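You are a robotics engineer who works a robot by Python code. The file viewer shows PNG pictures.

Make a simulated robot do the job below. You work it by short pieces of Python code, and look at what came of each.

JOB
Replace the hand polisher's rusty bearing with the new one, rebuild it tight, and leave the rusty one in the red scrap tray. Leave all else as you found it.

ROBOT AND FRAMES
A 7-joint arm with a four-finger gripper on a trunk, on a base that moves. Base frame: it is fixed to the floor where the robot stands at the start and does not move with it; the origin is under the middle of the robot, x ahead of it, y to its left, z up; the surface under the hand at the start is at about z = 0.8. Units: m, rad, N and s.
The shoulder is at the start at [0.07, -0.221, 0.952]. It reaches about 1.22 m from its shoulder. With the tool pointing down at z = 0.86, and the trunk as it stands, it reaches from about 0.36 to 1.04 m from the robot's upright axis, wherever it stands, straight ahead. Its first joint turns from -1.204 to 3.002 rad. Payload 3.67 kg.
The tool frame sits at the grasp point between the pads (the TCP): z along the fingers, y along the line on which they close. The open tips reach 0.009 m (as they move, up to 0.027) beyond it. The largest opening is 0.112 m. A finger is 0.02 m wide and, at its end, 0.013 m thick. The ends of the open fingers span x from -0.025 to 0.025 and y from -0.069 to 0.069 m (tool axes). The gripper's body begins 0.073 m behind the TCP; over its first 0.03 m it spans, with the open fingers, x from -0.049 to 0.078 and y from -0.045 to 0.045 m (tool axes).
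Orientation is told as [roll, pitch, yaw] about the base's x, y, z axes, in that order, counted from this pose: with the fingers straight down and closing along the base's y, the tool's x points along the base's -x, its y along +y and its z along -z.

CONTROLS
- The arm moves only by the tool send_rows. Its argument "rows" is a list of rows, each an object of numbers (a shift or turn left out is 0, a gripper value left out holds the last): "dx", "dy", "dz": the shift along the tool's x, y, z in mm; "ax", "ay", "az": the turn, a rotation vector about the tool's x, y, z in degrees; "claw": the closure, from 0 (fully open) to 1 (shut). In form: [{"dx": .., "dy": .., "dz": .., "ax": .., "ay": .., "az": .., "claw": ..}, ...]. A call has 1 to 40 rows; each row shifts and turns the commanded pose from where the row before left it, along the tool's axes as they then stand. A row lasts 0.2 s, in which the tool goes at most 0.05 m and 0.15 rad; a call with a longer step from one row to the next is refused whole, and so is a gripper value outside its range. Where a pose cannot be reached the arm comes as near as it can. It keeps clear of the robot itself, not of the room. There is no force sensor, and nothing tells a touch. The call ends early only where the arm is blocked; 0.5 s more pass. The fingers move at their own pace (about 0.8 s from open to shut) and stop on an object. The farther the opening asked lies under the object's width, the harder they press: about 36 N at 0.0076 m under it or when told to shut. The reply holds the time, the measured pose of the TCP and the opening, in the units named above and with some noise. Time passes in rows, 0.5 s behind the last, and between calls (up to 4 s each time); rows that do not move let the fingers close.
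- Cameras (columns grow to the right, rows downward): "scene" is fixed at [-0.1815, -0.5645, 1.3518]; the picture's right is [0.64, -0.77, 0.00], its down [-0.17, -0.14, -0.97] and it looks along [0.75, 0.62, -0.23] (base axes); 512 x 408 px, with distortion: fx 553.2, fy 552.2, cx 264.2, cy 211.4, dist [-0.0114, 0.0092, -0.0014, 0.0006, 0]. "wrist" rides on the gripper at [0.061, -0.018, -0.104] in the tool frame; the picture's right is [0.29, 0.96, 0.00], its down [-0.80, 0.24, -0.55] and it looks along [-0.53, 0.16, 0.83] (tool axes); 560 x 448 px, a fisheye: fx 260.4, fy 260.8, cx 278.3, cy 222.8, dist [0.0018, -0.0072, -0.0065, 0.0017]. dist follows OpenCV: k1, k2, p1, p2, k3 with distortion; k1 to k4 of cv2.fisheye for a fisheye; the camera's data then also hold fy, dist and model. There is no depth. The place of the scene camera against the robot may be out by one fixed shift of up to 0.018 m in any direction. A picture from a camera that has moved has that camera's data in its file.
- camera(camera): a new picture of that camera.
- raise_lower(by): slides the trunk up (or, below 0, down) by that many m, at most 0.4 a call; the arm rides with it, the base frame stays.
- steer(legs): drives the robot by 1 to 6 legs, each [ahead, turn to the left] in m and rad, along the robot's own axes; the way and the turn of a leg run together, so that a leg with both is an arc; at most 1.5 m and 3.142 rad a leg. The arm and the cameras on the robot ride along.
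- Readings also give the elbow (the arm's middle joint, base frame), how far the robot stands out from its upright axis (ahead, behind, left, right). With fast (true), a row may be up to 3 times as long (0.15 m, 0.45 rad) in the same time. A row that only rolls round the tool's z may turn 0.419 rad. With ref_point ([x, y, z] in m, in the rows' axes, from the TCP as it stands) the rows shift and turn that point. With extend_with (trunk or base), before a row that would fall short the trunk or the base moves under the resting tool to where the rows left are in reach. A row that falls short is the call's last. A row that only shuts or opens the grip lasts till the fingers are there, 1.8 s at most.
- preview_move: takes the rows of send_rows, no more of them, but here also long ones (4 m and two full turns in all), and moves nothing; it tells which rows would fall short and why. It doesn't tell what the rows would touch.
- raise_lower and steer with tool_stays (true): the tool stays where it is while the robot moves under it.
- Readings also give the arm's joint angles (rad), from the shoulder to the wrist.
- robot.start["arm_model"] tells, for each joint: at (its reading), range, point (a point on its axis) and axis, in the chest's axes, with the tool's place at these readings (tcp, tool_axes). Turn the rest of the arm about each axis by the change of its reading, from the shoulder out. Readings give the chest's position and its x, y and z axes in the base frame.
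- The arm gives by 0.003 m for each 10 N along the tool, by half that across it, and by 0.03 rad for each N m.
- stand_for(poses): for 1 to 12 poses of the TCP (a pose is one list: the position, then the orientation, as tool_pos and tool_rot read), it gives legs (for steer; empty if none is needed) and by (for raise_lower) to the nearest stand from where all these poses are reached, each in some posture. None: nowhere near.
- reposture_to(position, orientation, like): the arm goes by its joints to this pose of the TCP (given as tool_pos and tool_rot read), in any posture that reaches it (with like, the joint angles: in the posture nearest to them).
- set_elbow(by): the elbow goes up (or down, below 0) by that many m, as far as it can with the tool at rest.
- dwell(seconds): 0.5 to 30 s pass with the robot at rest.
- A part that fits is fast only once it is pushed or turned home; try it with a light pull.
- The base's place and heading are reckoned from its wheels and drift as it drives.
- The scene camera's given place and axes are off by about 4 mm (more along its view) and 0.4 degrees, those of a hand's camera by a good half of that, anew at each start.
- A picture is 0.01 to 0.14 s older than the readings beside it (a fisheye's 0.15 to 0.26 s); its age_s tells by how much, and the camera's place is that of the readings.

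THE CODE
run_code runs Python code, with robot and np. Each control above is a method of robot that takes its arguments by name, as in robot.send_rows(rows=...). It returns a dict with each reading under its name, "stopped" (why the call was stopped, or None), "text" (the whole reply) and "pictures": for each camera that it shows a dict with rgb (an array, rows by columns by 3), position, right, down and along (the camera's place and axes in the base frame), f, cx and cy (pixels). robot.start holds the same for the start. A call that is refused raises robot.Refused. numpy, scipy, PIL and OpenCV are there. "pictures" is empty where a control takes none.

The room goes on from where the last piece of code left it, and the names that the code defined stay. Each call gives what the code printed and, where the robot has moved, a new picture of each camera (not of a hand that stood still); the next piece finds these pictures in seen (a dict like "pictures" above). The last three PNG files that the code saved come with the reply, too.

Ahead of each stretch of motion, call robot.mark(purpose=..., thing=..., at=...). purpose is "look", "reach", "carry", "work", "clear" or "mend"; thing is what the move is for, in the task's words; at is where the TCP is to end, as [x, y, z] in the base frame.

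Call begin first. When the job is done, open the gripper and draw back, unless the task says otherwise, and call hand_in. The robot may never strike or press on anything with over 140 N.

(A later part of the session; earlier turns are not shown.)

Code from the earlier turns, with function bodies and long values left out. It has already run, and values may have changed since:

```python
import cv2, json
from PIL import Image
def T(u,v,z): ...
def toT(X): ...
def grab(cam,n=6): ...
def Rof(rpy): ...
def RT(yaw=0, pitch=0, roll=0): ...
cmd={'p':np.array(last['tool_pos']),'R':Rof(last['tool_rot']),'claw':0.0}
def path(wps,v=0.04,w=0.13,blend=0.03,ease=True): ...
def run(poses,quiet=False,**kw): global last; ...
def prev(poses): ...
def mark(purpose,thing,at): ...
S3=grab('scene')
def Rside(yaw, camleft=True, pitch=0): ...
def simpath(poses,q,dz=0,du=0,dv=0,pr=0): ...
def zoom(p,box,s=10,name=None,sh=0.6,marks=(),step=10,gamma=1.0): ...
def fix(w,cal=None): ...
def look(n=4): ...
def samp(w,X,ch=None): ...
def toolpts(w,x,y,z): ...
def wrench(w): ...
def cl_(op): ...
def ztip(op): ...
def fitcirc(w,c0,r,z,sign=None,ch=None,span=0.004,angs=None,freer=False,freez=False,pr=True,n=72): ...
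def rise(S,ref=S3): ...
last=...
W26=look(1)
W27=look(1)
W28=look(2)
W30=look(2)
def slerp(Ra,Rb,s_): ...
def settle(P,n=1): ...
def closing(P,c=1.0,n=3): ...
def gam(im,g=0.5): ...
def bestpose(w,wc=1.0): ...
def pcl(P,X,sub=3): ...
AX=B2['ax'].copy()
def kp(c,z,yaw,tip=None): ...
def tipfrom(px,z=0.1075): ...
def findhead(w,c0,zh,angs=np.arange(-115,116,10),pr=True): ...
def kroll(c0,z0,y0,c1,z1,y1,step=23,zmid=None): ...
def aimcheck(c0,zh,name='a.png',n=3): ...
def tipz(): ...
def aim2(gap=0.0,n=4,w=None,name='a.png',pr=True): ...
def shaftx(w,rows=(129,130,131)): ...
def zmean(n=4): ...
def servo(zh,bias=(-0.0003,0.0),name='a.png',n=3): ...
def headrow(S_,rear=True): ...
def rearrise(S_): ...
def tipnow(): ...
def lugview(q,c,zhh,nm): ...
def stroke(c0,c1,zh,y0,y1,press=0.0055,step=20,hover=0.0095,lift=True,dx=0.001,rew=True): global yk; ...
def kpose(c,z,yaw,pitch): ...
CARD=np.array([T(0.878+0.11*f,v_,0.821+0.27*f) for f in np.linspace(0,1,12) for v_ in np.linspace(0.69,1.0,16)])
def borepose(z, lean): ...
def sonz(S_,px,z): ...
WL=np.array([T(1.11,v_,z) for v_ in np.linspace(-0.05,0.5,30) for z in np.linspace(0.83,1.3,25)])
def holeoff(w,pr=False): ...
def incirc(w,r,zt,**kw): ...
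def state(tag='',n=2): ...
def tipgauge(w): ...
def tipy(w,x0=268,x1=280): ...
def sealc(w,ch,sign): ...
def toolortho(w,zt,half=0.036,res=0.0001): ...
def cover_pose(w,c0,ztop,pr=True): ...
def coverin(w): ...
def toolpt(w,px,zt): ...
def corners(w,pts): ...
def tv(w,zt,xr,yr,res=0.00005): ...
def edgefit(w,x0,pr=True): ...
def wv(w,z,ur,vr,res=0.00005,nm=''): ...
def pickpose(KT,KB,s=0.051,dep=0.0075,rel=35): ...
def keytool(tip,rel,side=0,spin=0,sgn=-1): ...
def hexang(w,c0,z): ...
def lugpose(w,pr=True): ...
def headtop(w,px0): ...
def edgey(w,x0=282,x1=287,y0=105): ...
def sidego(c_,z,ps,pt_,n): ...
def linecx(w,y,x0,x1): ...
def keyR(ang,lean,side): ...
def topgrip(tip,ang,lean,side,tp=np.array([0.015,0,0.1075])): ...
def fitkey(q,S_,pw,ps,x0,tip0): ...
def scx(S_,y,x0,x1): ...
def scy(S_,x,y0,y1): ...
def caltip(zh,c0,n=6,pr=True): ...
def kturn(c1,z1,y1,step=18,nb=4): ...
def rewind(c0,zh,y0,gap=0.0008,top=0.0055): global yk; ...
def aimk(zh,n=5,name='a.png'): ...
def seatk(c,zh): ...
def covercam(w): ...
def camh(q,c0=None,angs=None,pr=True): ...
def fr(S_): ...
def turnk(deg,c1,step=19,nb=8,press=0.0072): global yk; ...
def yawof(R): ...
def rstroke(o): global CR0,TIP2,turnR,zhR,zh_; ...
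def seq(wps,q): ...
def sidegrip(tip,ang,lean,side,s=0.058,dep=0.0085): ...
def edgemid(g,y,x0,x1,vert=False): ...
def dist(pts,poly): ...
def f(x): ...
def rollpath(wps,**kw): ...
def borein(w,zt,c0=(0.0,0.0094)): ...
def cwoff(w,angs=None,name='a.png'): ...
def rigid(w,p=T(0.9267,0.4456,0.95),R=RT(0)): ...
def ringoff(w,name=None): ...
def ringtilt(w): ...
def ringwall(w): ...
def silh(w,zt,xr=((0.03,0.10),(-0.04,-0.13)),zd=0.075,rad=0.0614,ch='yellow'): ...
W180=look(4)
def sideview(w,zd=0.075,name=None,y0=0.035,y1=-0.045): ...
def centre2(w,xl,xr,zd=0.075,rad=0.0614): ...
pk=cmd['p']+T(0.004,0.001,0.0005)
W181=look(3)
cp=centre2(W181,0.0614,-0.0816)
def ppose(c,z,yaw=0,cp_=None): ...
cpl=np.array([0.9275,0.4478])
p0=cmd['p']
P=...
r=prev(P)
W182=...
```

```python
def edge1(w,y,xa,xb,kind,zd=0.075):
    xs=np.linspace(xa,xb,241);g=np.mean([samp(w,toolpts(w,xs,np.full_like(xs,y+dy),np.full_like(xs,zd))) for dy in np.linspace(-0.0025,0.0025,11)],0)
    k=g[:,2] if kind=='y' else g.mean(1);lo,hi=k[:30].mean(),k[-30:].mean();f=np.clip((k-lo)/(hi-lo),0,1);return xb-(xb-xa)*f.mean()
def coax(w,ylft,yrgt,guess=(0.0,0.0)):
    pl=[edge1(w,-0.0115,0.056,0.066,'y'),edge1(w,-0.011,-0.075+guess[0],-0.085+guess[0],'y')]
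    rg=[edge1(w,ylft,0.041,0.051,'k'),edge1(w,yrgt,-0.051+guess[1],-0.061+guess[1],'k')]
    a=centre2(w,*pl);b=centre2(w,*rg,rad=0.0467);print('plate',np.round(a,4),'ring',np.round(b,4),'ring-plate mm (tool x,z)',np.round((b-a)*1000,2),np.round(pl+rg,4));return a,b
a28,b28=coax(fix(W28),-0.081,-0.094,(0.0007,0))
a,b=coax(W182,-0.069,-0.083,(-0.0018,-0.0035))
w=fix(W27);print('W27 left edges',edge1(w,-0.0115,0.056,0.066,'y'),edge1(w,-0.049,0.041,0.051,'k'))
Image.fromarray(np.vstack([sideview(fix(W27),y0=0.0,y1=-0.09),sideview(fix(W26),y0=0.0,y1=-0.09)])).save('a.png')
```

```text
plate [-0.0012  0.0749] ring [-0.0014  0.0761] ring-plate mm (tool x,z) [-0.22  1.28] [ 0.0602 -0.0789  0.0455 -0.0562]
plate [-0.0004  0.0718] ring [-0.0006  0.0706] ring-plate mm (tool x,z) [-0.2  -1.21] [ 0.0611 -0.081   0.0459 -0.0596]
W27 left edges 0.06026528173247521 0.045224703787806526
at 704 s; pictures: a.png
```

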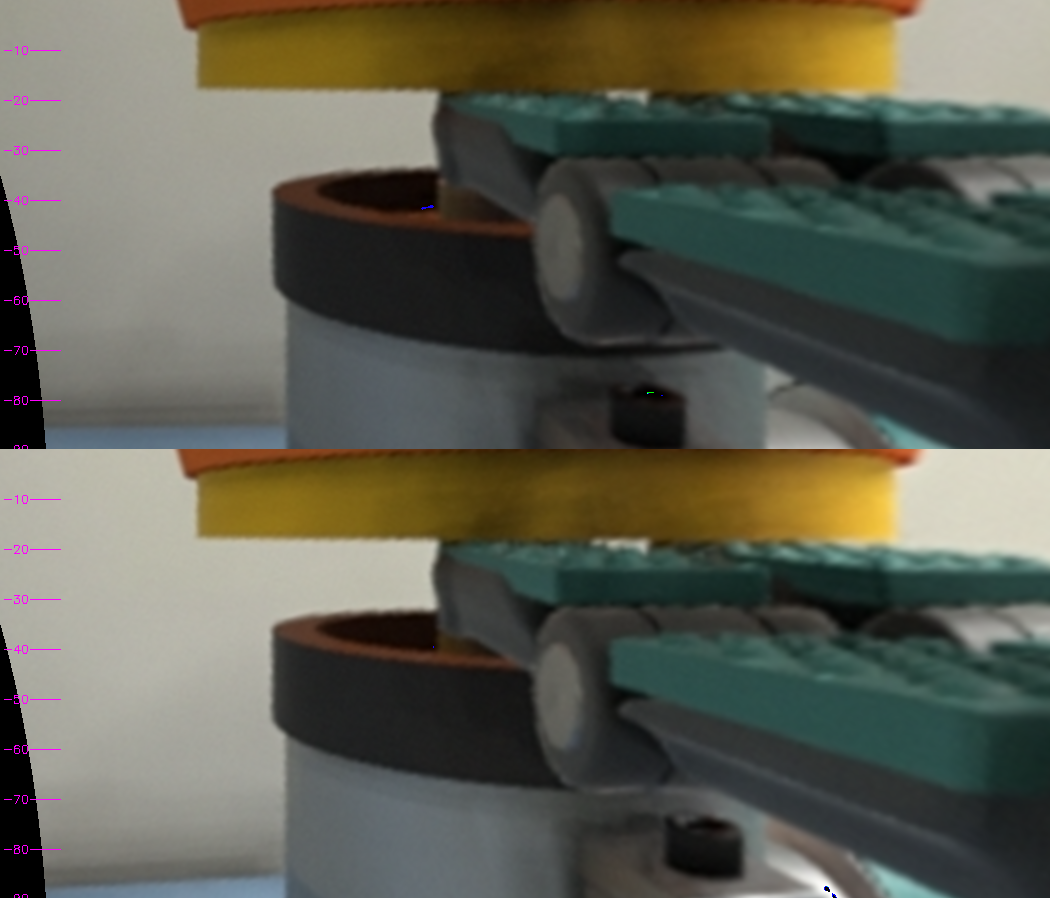

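```python
def lugx(w,dz):
    """x (on the plane z=0.075) of the ring's left edge and of the front screw's two sides; dz: TCP height"""
    o=w['tR'].T@(w['position']-w['tp']);k=(0.075-o[2])/(0.018+(0.075-0.0745)-o[2]);y=o[1]+((0.9185-dz)-o[1])*k;return y
ims=[]
for n,dz in(('W27',0.9792),('W28',1.0137),('W182',0.9995)):
    w=fix(globals()[n]) if n!='W182' else W182;y=lugx(w,dz)
    xs=np.linspace(0.005,-0.065,700);ys=np.linspace(y+0.015,y-0.03,450);X,Y=np.meshgrid(xs,ys)
    im=samp(w,toolpts(w,X.ravel(),Y.ravel(),np.full(X.size,0.075))).reshape(450,700,3);g=im.mean(2)[140:170].mean(0)
    d=np.gradient(cv2.GaussianBlur(g.reshape(-1,1),(0,0),3).ravel());i=200+np.argmin(d[200:360]);j=380+np.argmax(d[380:520]);print(n,round(y,4),xs[i].round(4),xs[j].round(4),((xs[i]+xs[j])/2).round(5))
    im=np.ascontiguousarray(gam(im.astype(np.uint8),0.6));cv2.line(im,(i,130),(i,180),(255,0,255),1);cv2.line(im,(j,130),(j,180),(255,0,255),1);ims.append(im)
Image.fromarray(np.hstack(ims)).save('a.png')
```

```text
W27 -0.0821 -0.022 -0.0372 -0.0296
W28 -0.133 -0.021 -0.0365 -0.02875
W182 -0.112 -0.0242 -0.0392 -0.0317
at 704 s; pictures: none, as the robot has not moved
```

```python
cpl=cpl+[-0.0023,0.0003]
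run([ppose(cpl,z_)+(1.0,) for z_ in(0.995,0.991,0.9875,0.9868)]);W183=look(5)
def polfix(w,name=None):
    dz=(toT(w['tp'])[2]+toT(np.array(last['tool_pos']))[2])/2;y=lugx(w,dz)
    xs=np.linspace(0.005,-0.065,700);ys=np.linspace(y+0.015,y-0.03,450);X,Y=np.meshgrid(xs,ys)
    im=samp(w,toolpts(w,X.ravel(),Y.ravel(),np.full(X.size,0.075))).reshape(450,700,3);g=im.mean(2)[140:170].mean(0)
    d=np.gradient(cv2.GaussianBlur(g.reshape(-1,1),(0,0),3).ravel());i=200+np.argmin(d[200:360]);j=380+np.argmax(d[380:520]);xsx=(xs[i]+xs[j])/2
    xl=edge1(w,0.931-dz,0.041,0.051,'k');dzz,dxx=np.linalg.solve([[0.087,1],[0.75,1.47]],[xl-0.04522,xsx+0.0296])
    pl=centre2(w,edge1(w,-0.0115,0.056,0.066,'y'),edge1(w,-0.011,-0.0768,-0.0868,'y'))-a28
    o=np.array([dxx,dzz])-pl;print('z',round(dz,4),'screw width',round((xs[i]-xs[j])*1000,1),'plate shift',np.round(pl*1000,2),'spindle-plate (v,u) mm',np.round(o*1000,2))
    if name: sideview(w,y0=0.0,y1=-0.11,name=name)
    return o
o=polfix(W183,'a.png')
```

```text
t 706.8 stop None T [0.8548 0.4461 0.9903] ypr [-89.6   0.1  89.7] err mm [ 0.4 -2.2  3.5] deg [-0.1  0.3  0.4] open 0.0354 q [0.639, 0.859, 1.644, 2.279, -0.88, 1.431, 0.084] trunk [-0.8, 0.04]
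z 0.9891 screw width 15.2 plate shift [ 0.75 -3.05] spindle-plate (v,u) mm [ 0.05 -0.58]
at 710 s; pictures: scene, wrist, a.png
```

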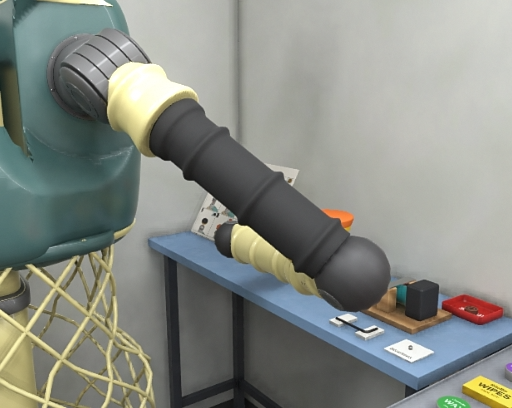

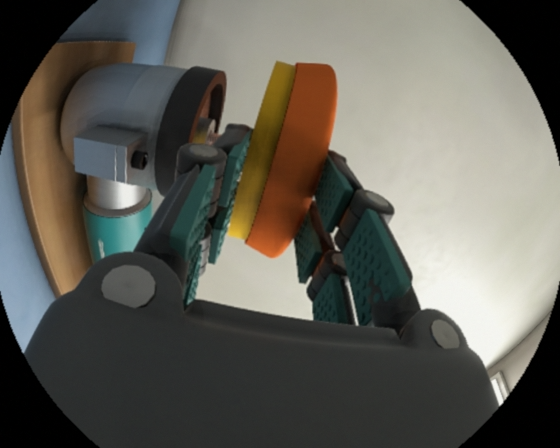

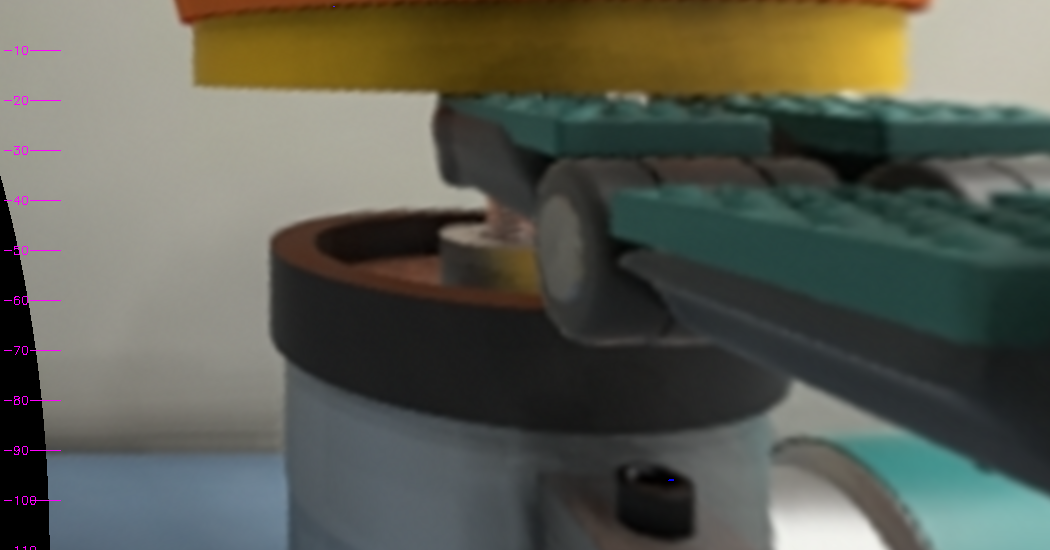

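```python
cpl=cpl+[-0.0008,0.0001];print([round(ztip(x),4) for x in(0.035,0.048,0.054,0.085)])
run([ppose(cpl,z_)+(1.0,) for z_ in(0.9858,0.9843,0.9825,0.9805,0.9785,0.977)]);W184=look(4);wrench(W184);o=polfix(W184,'a.png')
```

```text
[np.float64(0.0269), np.float64(0.0263), np.float64(0.0257), np.float64(0.0196)]
t 713.2 stop None T [0.854  0.4449 0.9792] ypr [-89.7   0.1  89.9] err mm [ 0.4 -3.4  2.2] deg [-0.1  0.1  0.3] open 0.0354 q [0.634, 0.857, 1.635, 2.264, -0.895, 1.429, 0.101] trunk [-0.8, 0.04]
tool-axes defl mm [-2.58  2.77  1.61] [-3.42  2.2   0.39] deg [ 0.44  0.31 -0.07] [ 0.1   0.25 -0.06]
z 0.9795 screw width 15.2 plate shift [ 0.78 -3.14] spindle-plate (v,u) mm [ 0.84 -0.23]
at 715 s; pictures: scene, wrist, a.png
```

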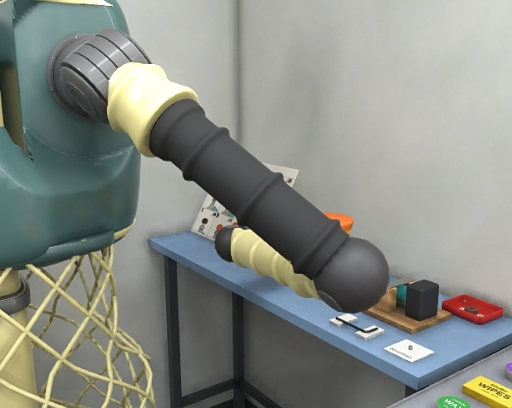

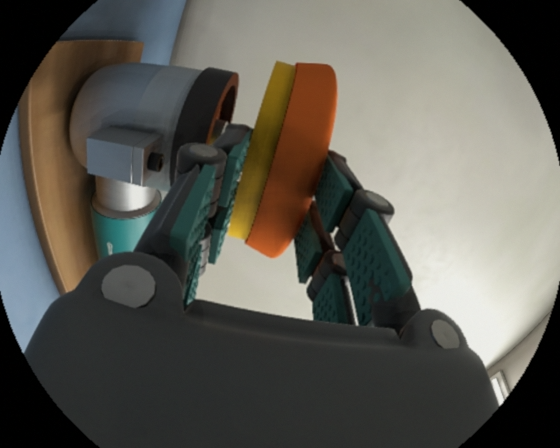

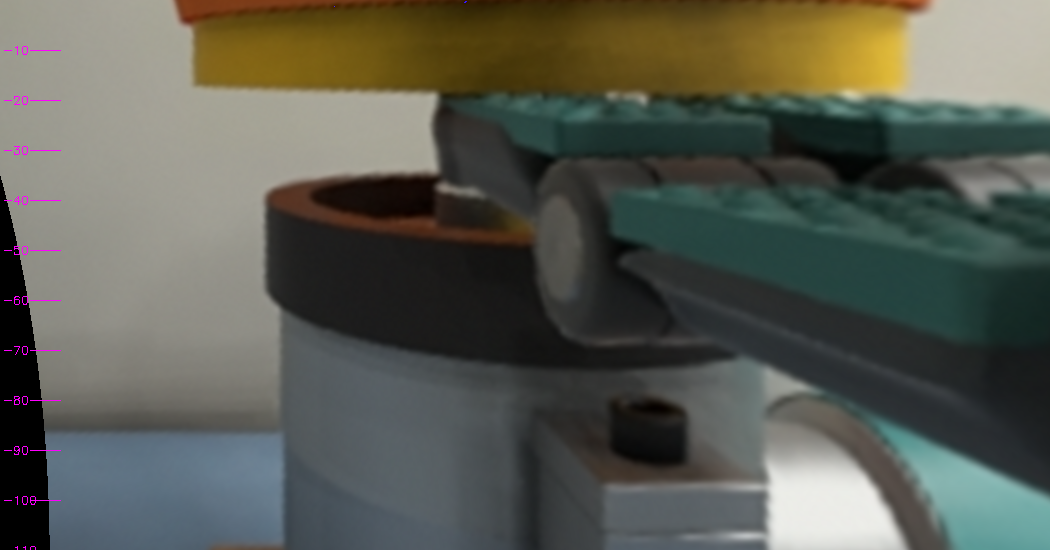

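```python
cp=a28+[0.00078,-0.0031];pcur=cmd['p'];cpl=toT(pcur+cmd['R']@np.array([cp[0],0,cp[1]]))[:2]+[-0.0001,0.0007];print(cp,cpl)
mark('work','backing plate',ppose(cpl,0.975,-36)[0])
run([ppose(cpl,z_)+(1.0,) for z_ in(0.9755,0.974,0.9725)],quiet=True);W185=look(3);wrench(W185);o=polfix(W185,'a.png')
```

```text
[-0.0004  0.0718] [0.9252 0.4486]
tool-axes defl mm [-3.77  2.69  1.57] [-1.65  3.6   0.48] deg [ 0.37  0.15 -0.07] [ 0.33  0.14 -0.06]
z 0.9756 screw width 15.4 plate shift [ 0.71 -3.09] spindle-plate (v,u) mm [ 1.23 -1.43]
at 719 s; pictures: scene, wrist, a.png
```

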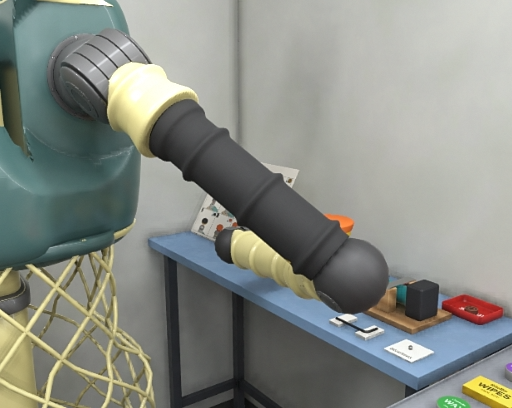

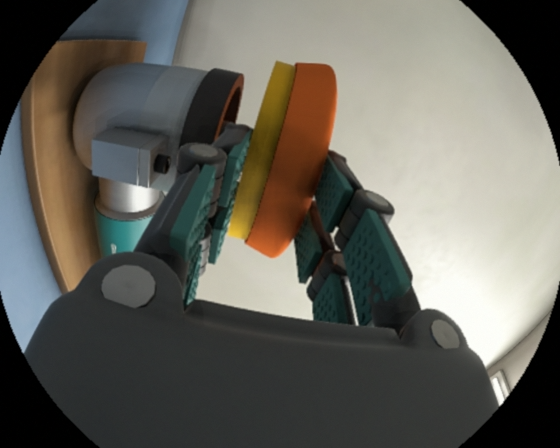

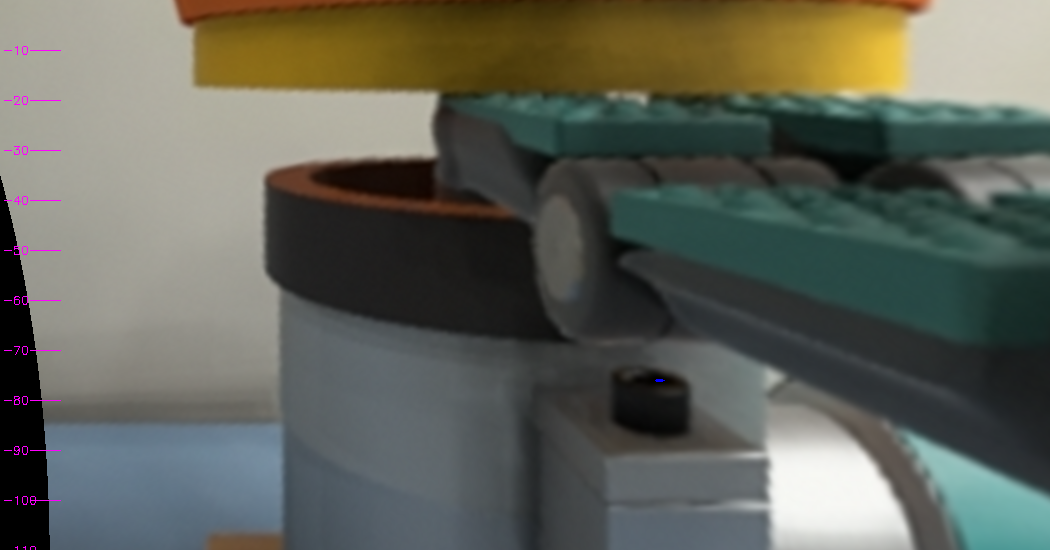

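```python
def pgap(w,zd):
    """gap between the plate's underside and the ring's top, at their left edges (mm)"""
    ys=np.linspace(-0.005,-0.075,701);xs=np.linspace(0.07,0.035,351);X,Y=np.meshgrid(xs,ys)
    im=samp(w,toolpts(w,X.ravel(),Y.ravel(),np.full(X.size,zd))).reshape(701,351,3)
    col=im[:,140:170,2].mean(1);d=np.gradient(cv2.GaussianBlur(col.reshape(-1,1),(0,0),4).ravel());i=60+np.argmax(d[60:220])
    row=im[i+250:i+300].mean((0,2));dr=np.gradient(cv2.GaussianBlur(row.reshape(-1,1),(0,0),4).ravel());xr=150+np.argmin(dr[150:330])
    col=im[:,xr+25:xr+35].mean((1,2));d=np.gradient(cv2.GaussianBlur(col.reshape(-1,1),(0,0),4).ravel());j=i+30+np.argmin(d[i+30:i+330])
    return round((j-i)*0.1,1),round(ys[i]*1000,1),round(ys[j]*1000,1),round(xs[xr],4)
for n,zd in(('W8',0.079),('W10',0.079),('W13',0.079),('W16',0.075),('W18',0.075),('W25',0.115),('W26',0.075),('W27',0.075),('W184',0.072),('W185',0.072)):
    w=globals()[n];w=fix(w) if int(n[1:])<40 else w;print(n,pgap(w,zd))
```

```text
W8 (np.float64(10.8), np.float64(-17.7), np.float64(-28.5), np.float64(0.0491))
W10 (np.float64(10.9), np.float64(-17.8), np.float64(-28.7), np.float64(0.0474))
W13 (np.float64(11.2), np.float64(-17.7), np.float64(-28.9), np.float64(0.0471))
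W16 (np.float64(11.5), np.float64(-17.4), np.float64(-28.9), np.float64(0.0397))
W18 (np.float64(11.6), np.float64(-17.1), np.float64(-28.7), np.float64(0.0423))
W25 (np.float64(16.5), np.float64(-18.3), np.float64(-34.8), np.float64(0.0442))
W26 (np.float64(16.5), np.float64(-17.8), np.float64(-34.3), np.float64(0.0455))
W27 (np.float64(18.6), np.float64(-17.8), np.float64(-36.4), np.float64(0.0455))
W184 (np.float64(19.6), np.float64(-17.4), np.float64(-37.0), np.float64(0.0471))
W185 (np.float64(15.9), np.float64(-17.5), np.float64(-33.4), np.float64(0.0473))
at 719 s; pictures: none, as the robot has not moved
```

```python
c_a=cpl.copy();c_b=cpl+[-0.0005,0.0003];n=6;wt=np.ones(n+1);wt[0]=wt[-1]=0.5
P=[ppose(c_a+(c_b-c_a)*min(1,s_*3),0.9725-0.001*min(1,s_*2),-36*s_)+(1.0,) for s_ in np.cumsum(wt)/wt.sum()]
r=prev(P)
run(P);W186=look(4);wrench(W186);print(pgap(W186,0.072));sideview(W186,y0=0.02,y1=-0.11,name='a.png')
print(edge1(W186,-0.0115,0.056,0.066,'y'),edge1(W186,-0.044,0.041,0.051,'k'))
```

```text
every row is in reach
t 722.8 stop None T [0.8675 0.488  0.9752] ypr [-125.6   -0.1   90. ] err mm [ 0.6 -3.4  3.7] deg [ 0.  -0.   0.4] open 0.0349 q [0.447, 0.433, 1.92, 2.035, -1.066, 1.927, -0.195] trunk [-0.8, 0.04]
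tool-axes defl mm [-1.57  4.22  1.59] [-2.41  3.7   2.53] deg [ 0.13  0.4  -0.06] [-0.01  0.44  0.06]
(np.float64(15.9), np.float64(-17.6), np.float64(-33.5), np.float64(0.0476))
0.061379730756091884 0.047087229305587966
at 725 s; pictures: scene, wrist, a.png
```

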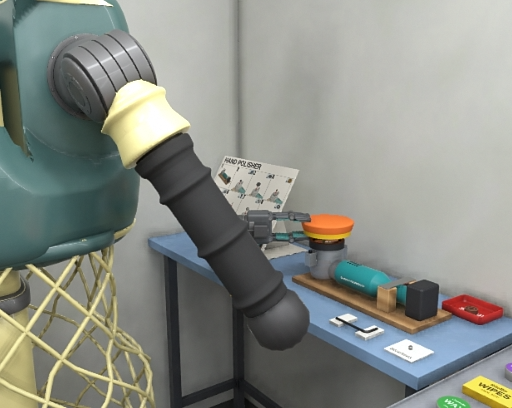

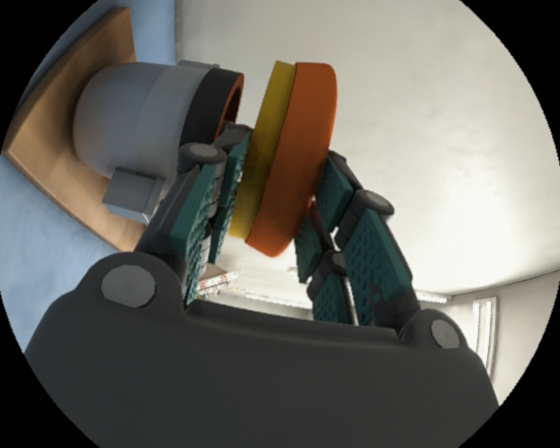

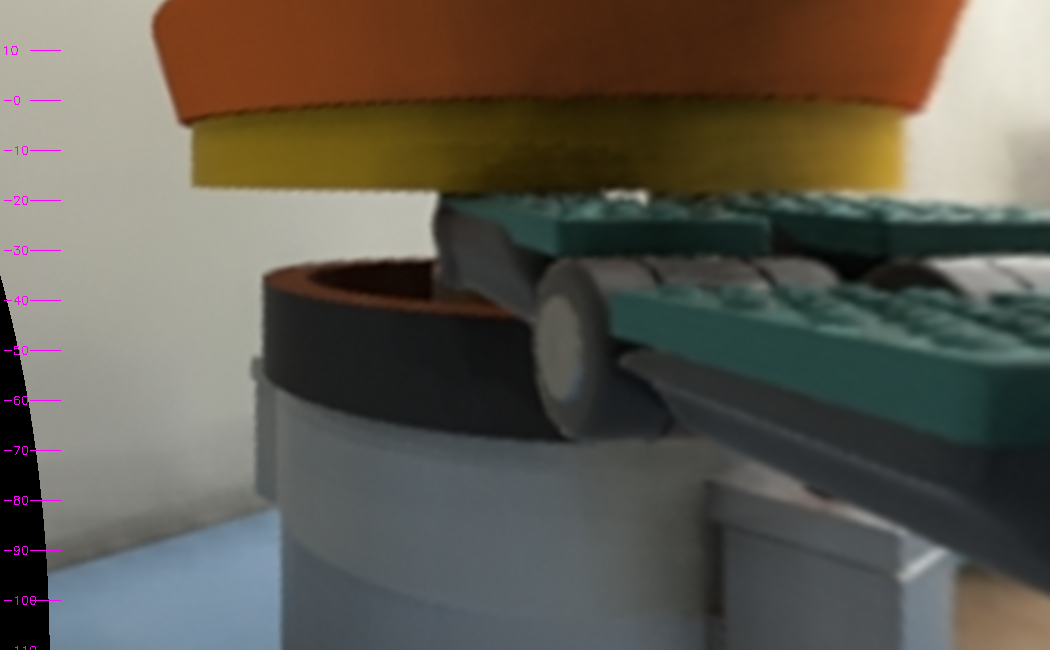

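```python
S186=grab('scene',6);print('rise',rise(S186))
cs=cl_(0.050);pr0,Rr0=ppose(c_b,0.9728,-36);hd=Rr0[:,2]
P0=[(pr0,Rr0,1.0),(pr0-hd*0.001,Rr0,cl_(0.043)),(pr0-hd*0.005,Rr0,cs),(pr0-hd*0.009,Rr0,cs)]
sv=dict(cmd);cmd.update(p=P0[-1][0],claw=cs)
CT0=np.array([0.9270,0.4472]);Rt_=RT(42);Rm=RT(10)
P=path([(pr0-hd*0.045,Rr0,cs,0.015),(pr0-hd*0.06+[0,0,0.055],slerp(Rr0,Rm,0.15),cs),(T(0.86,0.46,1.08),slerp(Rr0,Rm,0.62),cl_(0.07)),(T(0.915,0.449,1.058),slerp(Rm,Rt_,0.4),cl_(0.085)),(T(*CT0,1.024),Rt_,None,0.015)],v=0.035,w=0.145,blend=0.018)
PLp=np.array([T(AX[0]+r_*np.cos(a_),AX[1]+r_*np.sin(a_),z_) for z_ in(0.959,0.975,0.994) for r_ in(0,0.03,0.05,0.066) for a_ in np.linspace(0,6.28,48)])
cls=pcl(P,PLp),min(pcl(P,CARD)),min(pcl(P,WL));cmd.update(sv);print(len(P),cls);r=prev(P0+P);Q,e_=simpath(P,np.array(last['joint angles']),pr=4)
```

```text
rise [5.89 5.84]
25 ([4, 6, 19, 29, 36, 37, 33, 29, 26, 26, 26, 27, 30, 34, 36, 37, 37, 37, 38, 40, 42, 42, 31, 17, 10], 101, 116)
every row is in reach
0 [ 0.44  0.41  1.9   2.03 -1.09  1.95 -0.21] 0.0 elb [0.54 0.17 0.91] wr [0.67 0.63 0.97]
4 [ 0.44  0.44  1.88  2.22 -0.98  1.89 -0.49] 0.0 elb [0.54 0.16 0.92] wr [0.62 0.62 1.04]
8 [ 0.56  0.63  1.97  2.43 -0.4   1.74 -0.84] 0.0 elb [0.57 0.07 0.99] wr [0.63 0.52 1.13]
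12 [ 0.78  0.81  2.06  2.46  0.35  1.59 -1.17] 0.0 elb [ 0.61 -0.01  1.09] wr [0.69 0.45 1.22]
16 [ 0.95  0.85  2.08  2.3   0.91  1.55 -1.7 ] 0.0 elb [ 0.63 -0.02  1.15] wr [0.79 0.42 1.27]
20 [ 1.08  0.76  2.01  2.07  1.24  1.72 -2.23] 0.0 elb [0.69 0.01 1.18] wr [0.89 0.44 1.28]
24 [ 1.11  0.73  1.93  1.96  1.27  1.73 -2.73] 0.0 elb [0.7  0.03 1.18] wr [0.93 0.45 1.25]
at 731 s; pictures: scene, wrist
```

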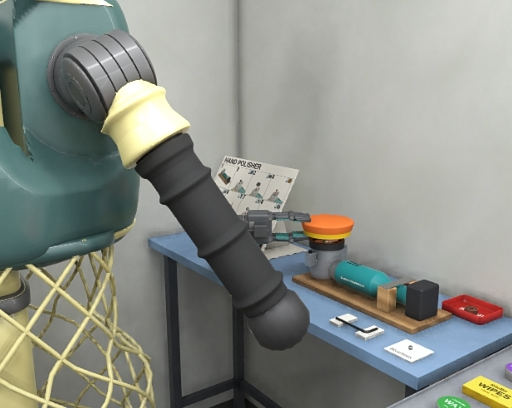

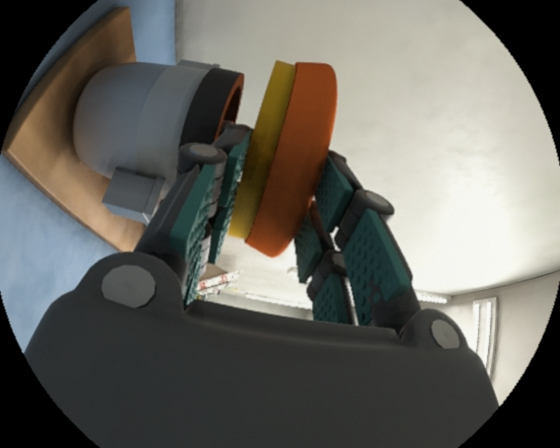

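```python
mark('clear','backing plate',pr0-hd*0.045);run(P0,quiet=True)
mark('reach','polishing pad and backing plate',T(*CT0,1.009))
run(settle(P,1));S187=grab('scene',6);h=rise(S187)[1];print('rise',rise(S187));W187=look(3);q=bestpose(W187,0.5)
b=fitcirc(q,AX,0.066,0.9905,span=0.006,sign=1,ch=(-1,0,1),angs=np.r_[0:360:6],freer=True)
zoom(W187,(120,20,440,320),3,'a.png',marks=list(b['E']),step=20);print(toT(q['tp']))
```

```text
t 738.4 stop None T [0.9251 0.4445 1.0253] ypr [42.4 -0.1  0.2] err mm [-1.9 -2.7  1.3] deg [0.1 0.2 0.4] open 0.0846 q [1.178, 0.747, 1.841, 1.957, 1.309, 1.676, -2.721] trunk [-0.8, 0.04]
rise [5.34 5.82]
centre [0.9256 0.4464] r 0.0688 z 0.9905 mad 0.07 44
[0.9263 0.4444 1.0254]
at 738 s; pictures: scene, wrist, a.png
```

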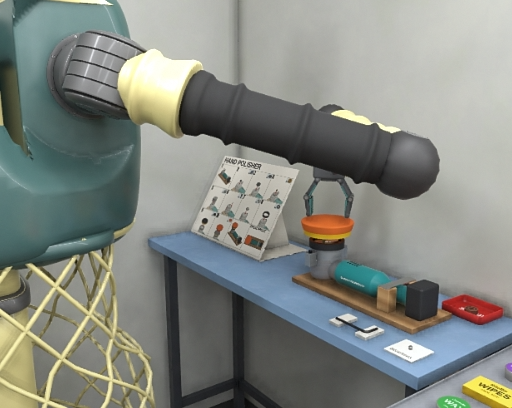

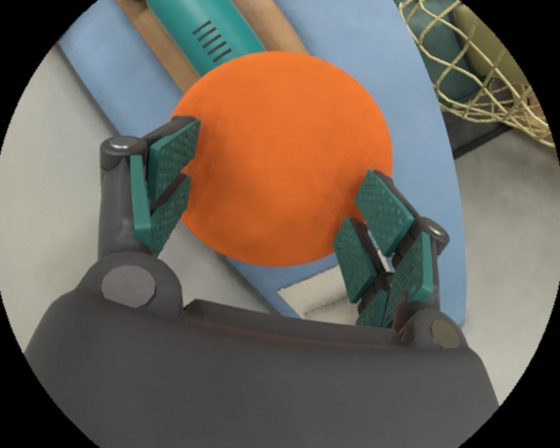

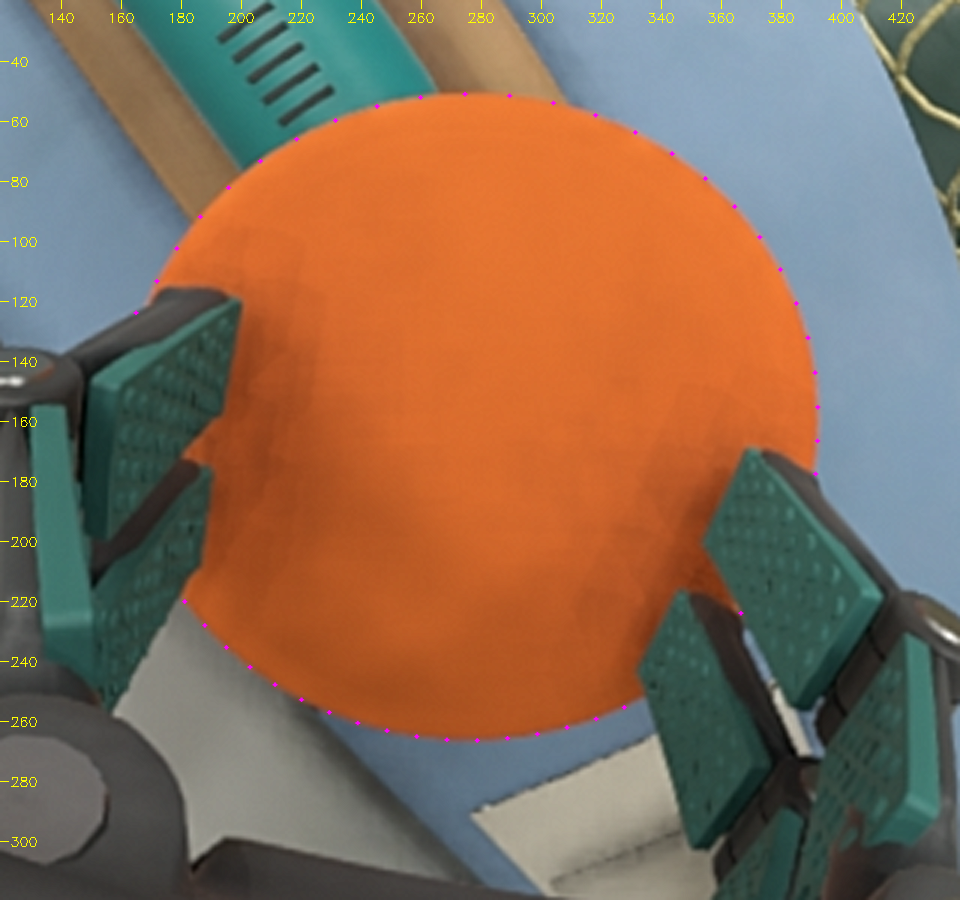

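```python
CT0=np.array([0.9268,0.4478]);CT1=np.array([0.9265,0.4465]);yk=42
def troll(c0,z0,y0,c1,z1,y1,step):
    n=max(2,int(np.ceil(abs(y1-y0)/step)));wt=np.ones(n+1);wt[0]=wt[-1]=0.5
    return [(T(*(c0+(c1-c0)*min(1,s_*2)),z0+(z1-z0)*s_),RT(y0+(y1-y0)*s_),cmd['claw']) for s_ in np.cumsum(wt)/wt.sum()]
def spincw(h,deg=306,press=0.0033,step=18):
    global yk
    z0=1.0075+h/1000-0.002-press;z1=z0-min(h/1000,deg/360*0.0015);cl=cmd['claw'];P=[]
    if yk<30:
        zu=1.0075+h/1000+0.004;P=[(T(*CT1,(cmd['p'][2]+zu)/2+0.001),RT(yk),cl)]+troll(CT1,zu,yk,CT0,zu,42,23.5)
    zs=P[-1][0][2] if P else cmd['p'][2]
    P+=[(T(*CT0,z_),RT(42),cl) for z_ in((zs+z0)/2-0.0005,z0+0.001,z0)]+troll(CT0,z0,42,CT1,z1,42-deg,step)
    run(P,fast=True);yk=42-deg
    S_=grab('scene',6);w=look(1);wrench(w);print('rise',rise(S_));return S_,w
mark('work','polishing pad and backing plate',T(*CT1,1.009))
S188,W188=spincw(5.83)
Image.fromarray(np.hstack([zoom(s_,(292,195,362,262),11,gamma=0.8) for s_ in(S187,S188)])).save('s.png')
```

```text
t 743.0 stop None T [0.9269 0.4458 1.0122] ypr [96.3 -0.   0. ] err mm [ 0.4 -0.7  5.4] deg [0.  0.  0.3] open 0.0855 q [1.089, 0.726, 1.93, 1.951, 1.25, 1.723, 2.599] trunk [-0.8, 0.04]
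tool-axes defl mm [-0.09  0.06 -6.47] [ 0.78 -0.34 -5.44] deg [ 0.18  0.02 -0.4 ] [ 0.    0.   -0.29]
rise [3.08 4.6 ]
at 743 s; pictures: scene, wrist, s.png
```

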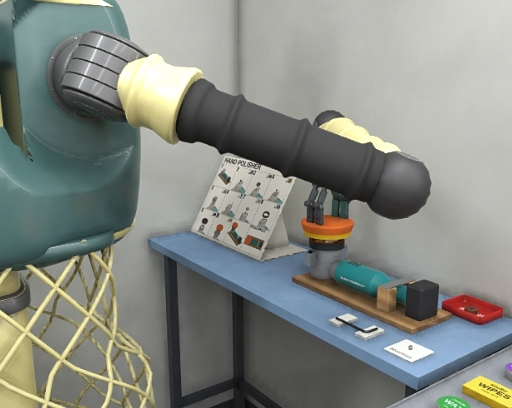

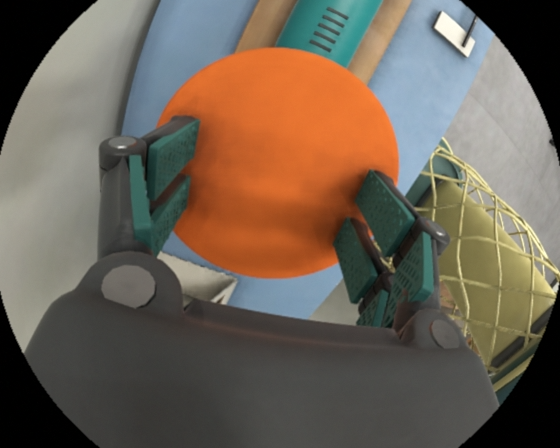

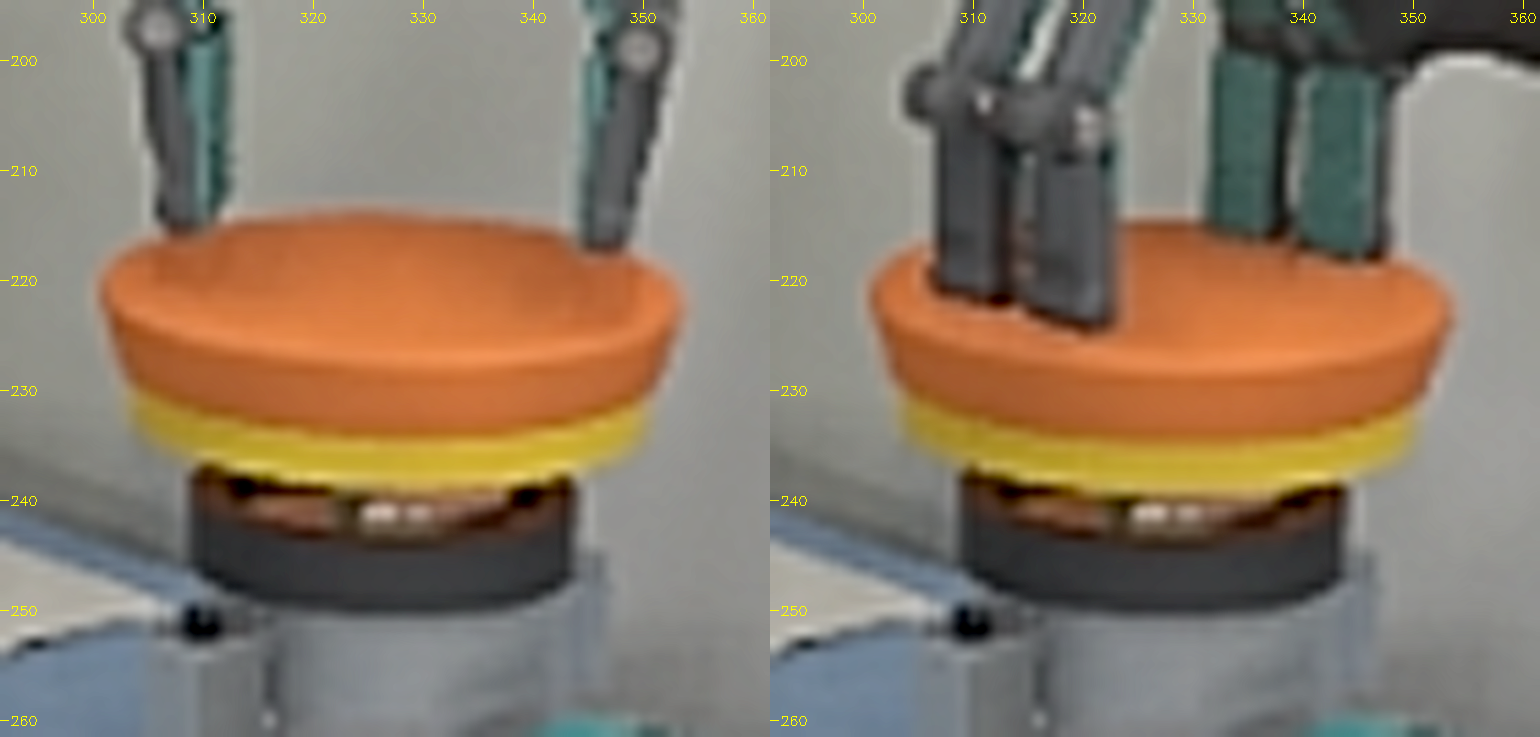

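```python
h=4.6
for i in range(3):
    mark('work','polishing pad and backing plate',T(*CT1,1.0075+h/1000-0.003))
    S_,w=spincw(h,deg=308);h2=rise(S_)[1];d=h-h2;h=h2
    if d<1.0: break
print(h);S189=S_
Image.fromarray(np.hstack([zoom(s_,(292,195,362,262),11,gamma=0.8) for s_ in(S3,S189)])).save('s.png')
```

```text
t 750.9 stop None T [0.9259 0.4455 1.0118] ypr [94.7  0.2 -0. ] err mm [-0.6 -1.   6.3] deg [0.2 0.  0.7] open 0.0855 q [1.07, 0.721, 1.955, 1.955, 1.239, 1.738, 2.623] trunk [-0.8, 0.04]
tool-axes defl mm [ 0.14  0.02 -5.59] [ 0.96  0.72 -6.28] deg [ 0.2  -0.07 -0.81] [-0.   -0.17 -0.69]
rise [1.81 3.31]
t 758.8 stop None T [0.9245 0.4454 1.0097] ypr [94.6  0.1  0. ] err mm [-2.  -1.1  5.5] deg [0.1 0.  0.6] open 0.0855 q [1.049, 0.716, 1.974, 1.951, 1.223, 1.747, 2.618] trunk [-0.8, 0.04]
tool-axes defl mm [-0.26 -0.27 -6.33] [ 1.    2.03 -5.47] deg [ 0.23 -0.03 -0.7 ] [-0.   -0.06 -0.57]
rise [0.79 1.9 ]
t 766.7 stop None T [0.9252 0.4461 1.0078] ypr [94.7  0.1 -0.1] err mm [-1.3 -0.4  5. ] deg [ 0.1 -0.1  0.7] open 0.0858 q [1.031, 0.71, 1.995, 1.953, 1.213, 1.759, 2.611] trunk [-0.8, 0.04]
tool-axes defl mm [-0.08  0.95 -5.35] [ 0.27  1.35 -4.98] deg [ 0.28  0.05 -0.79] [ 0.11 -0.06 -0.69]
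rise [-0.75  0.73]
0.73
at 767 s; pictures: scene, wrist, s.png
```

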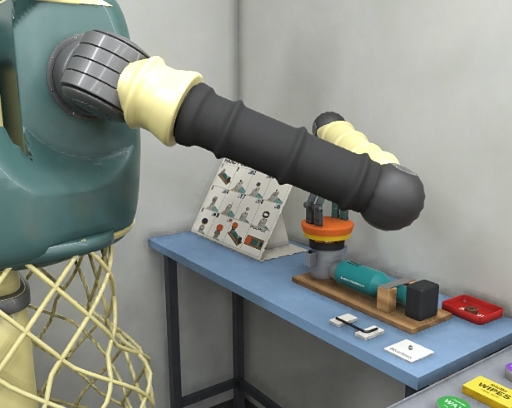

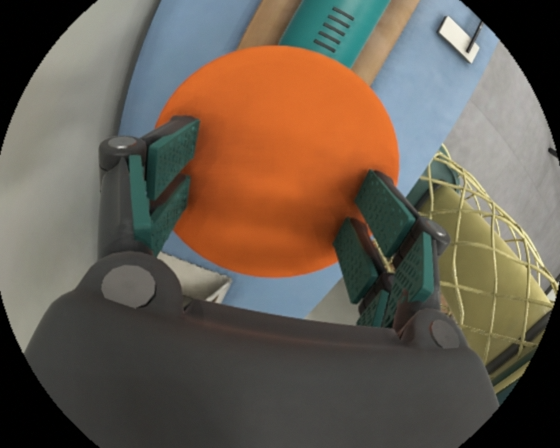

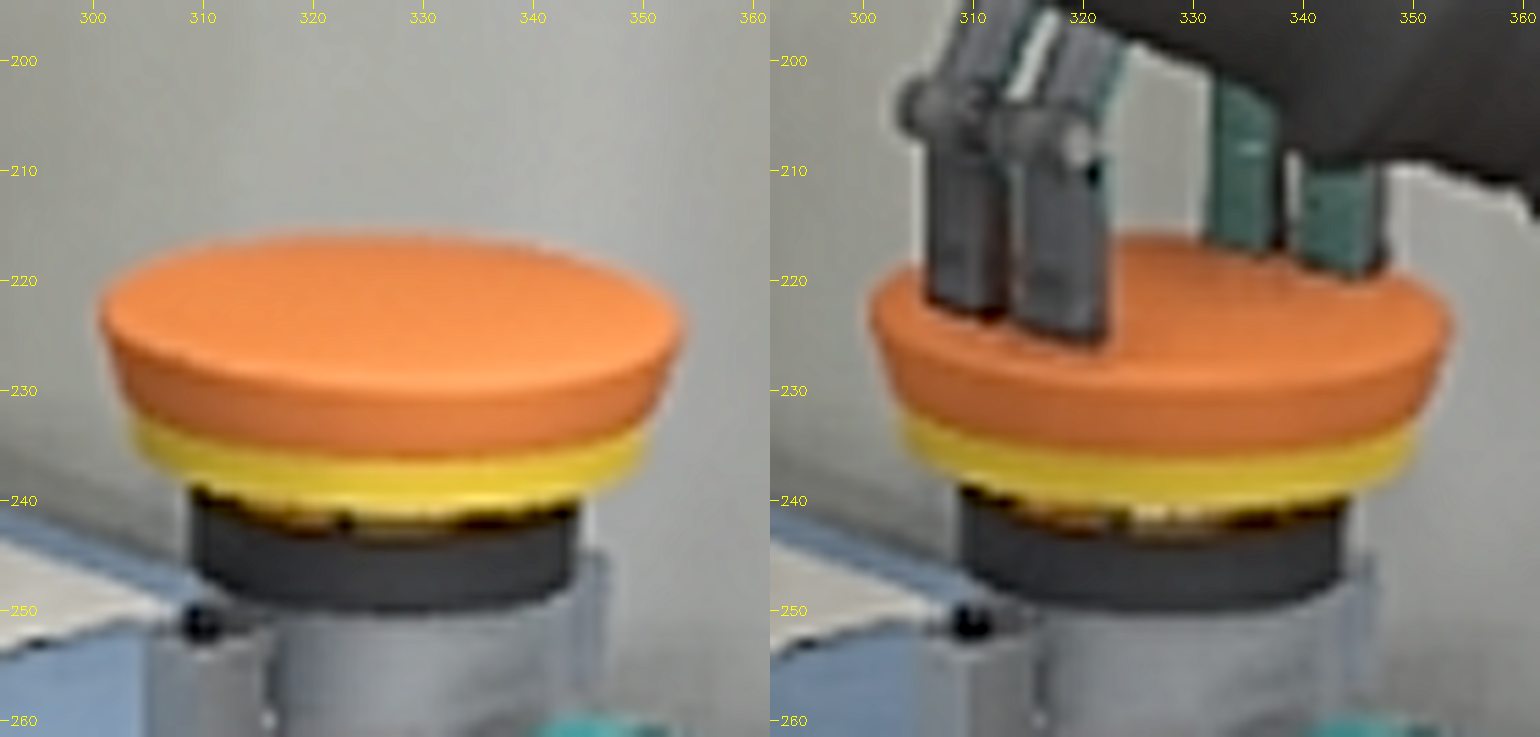

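```python
mark('work','polishing pad and backing plate',T(*CT1,1.003))
S_,w=spincw(h,deg=150,press=0.0036,step=17);h=rise(S_)[1]
def twist(w): return ((yawof(w['tR'])-yk+180)%360-180+(yawof(Rof(last['tool_rot']))-yk+180)%360-180)/2
print('twist',round(twist(w),2))
for i in range(3):
    if twist(w)>0.75: break
    z0=cmd['p'][2];run(troll(CT1,z0,yk,CT1,z0-0.0001,yk-28,10),fast=True,quiet=True);yk-=28
    w=look(1);S_=grab('scene',6);print(yk,'twist',round(twist(w),2),'rise',rise(S_));wrench(w)
S190=S_
Image.fromarray(np.hstack([zoom(s_,(292,195,362,262),11,gamma=0.8) for s_ in(S3,S190)])).save('s.png')
```

```text
t 772.8 stop None T [0.9262 0.4463 1.0067] ypr [-107.5   -0.1    0.2] err mm [-0.3 -0.2  4.7] deg [ 0.  -0.3  0.5] open 0.0859 q [1.206, 0.754, 1.77, 1.953, 1.304, 1.616, -0.098] trunk [-0.8, 0.04]
tool-axes defl mm [-0.86 -0.12 -5.97] [-0.3  -0.25 -4.7 ] deg [-0.03  0.13 -0.63] [-0.23  0.12 -0.49]
rise [-0.23  0.13]
twist 0.56
-136 twist 1.32 rise [-0.22 -0.07]
tool-axes defl mm [-0.41  0.1  -5.74] [-0.4   0.14 -4.9 ] deg [ 0.08  0.12 -1.32] [-0.06 -0.06 -1.33]
at 774 s; pictures: scene, wrist, s.png
```

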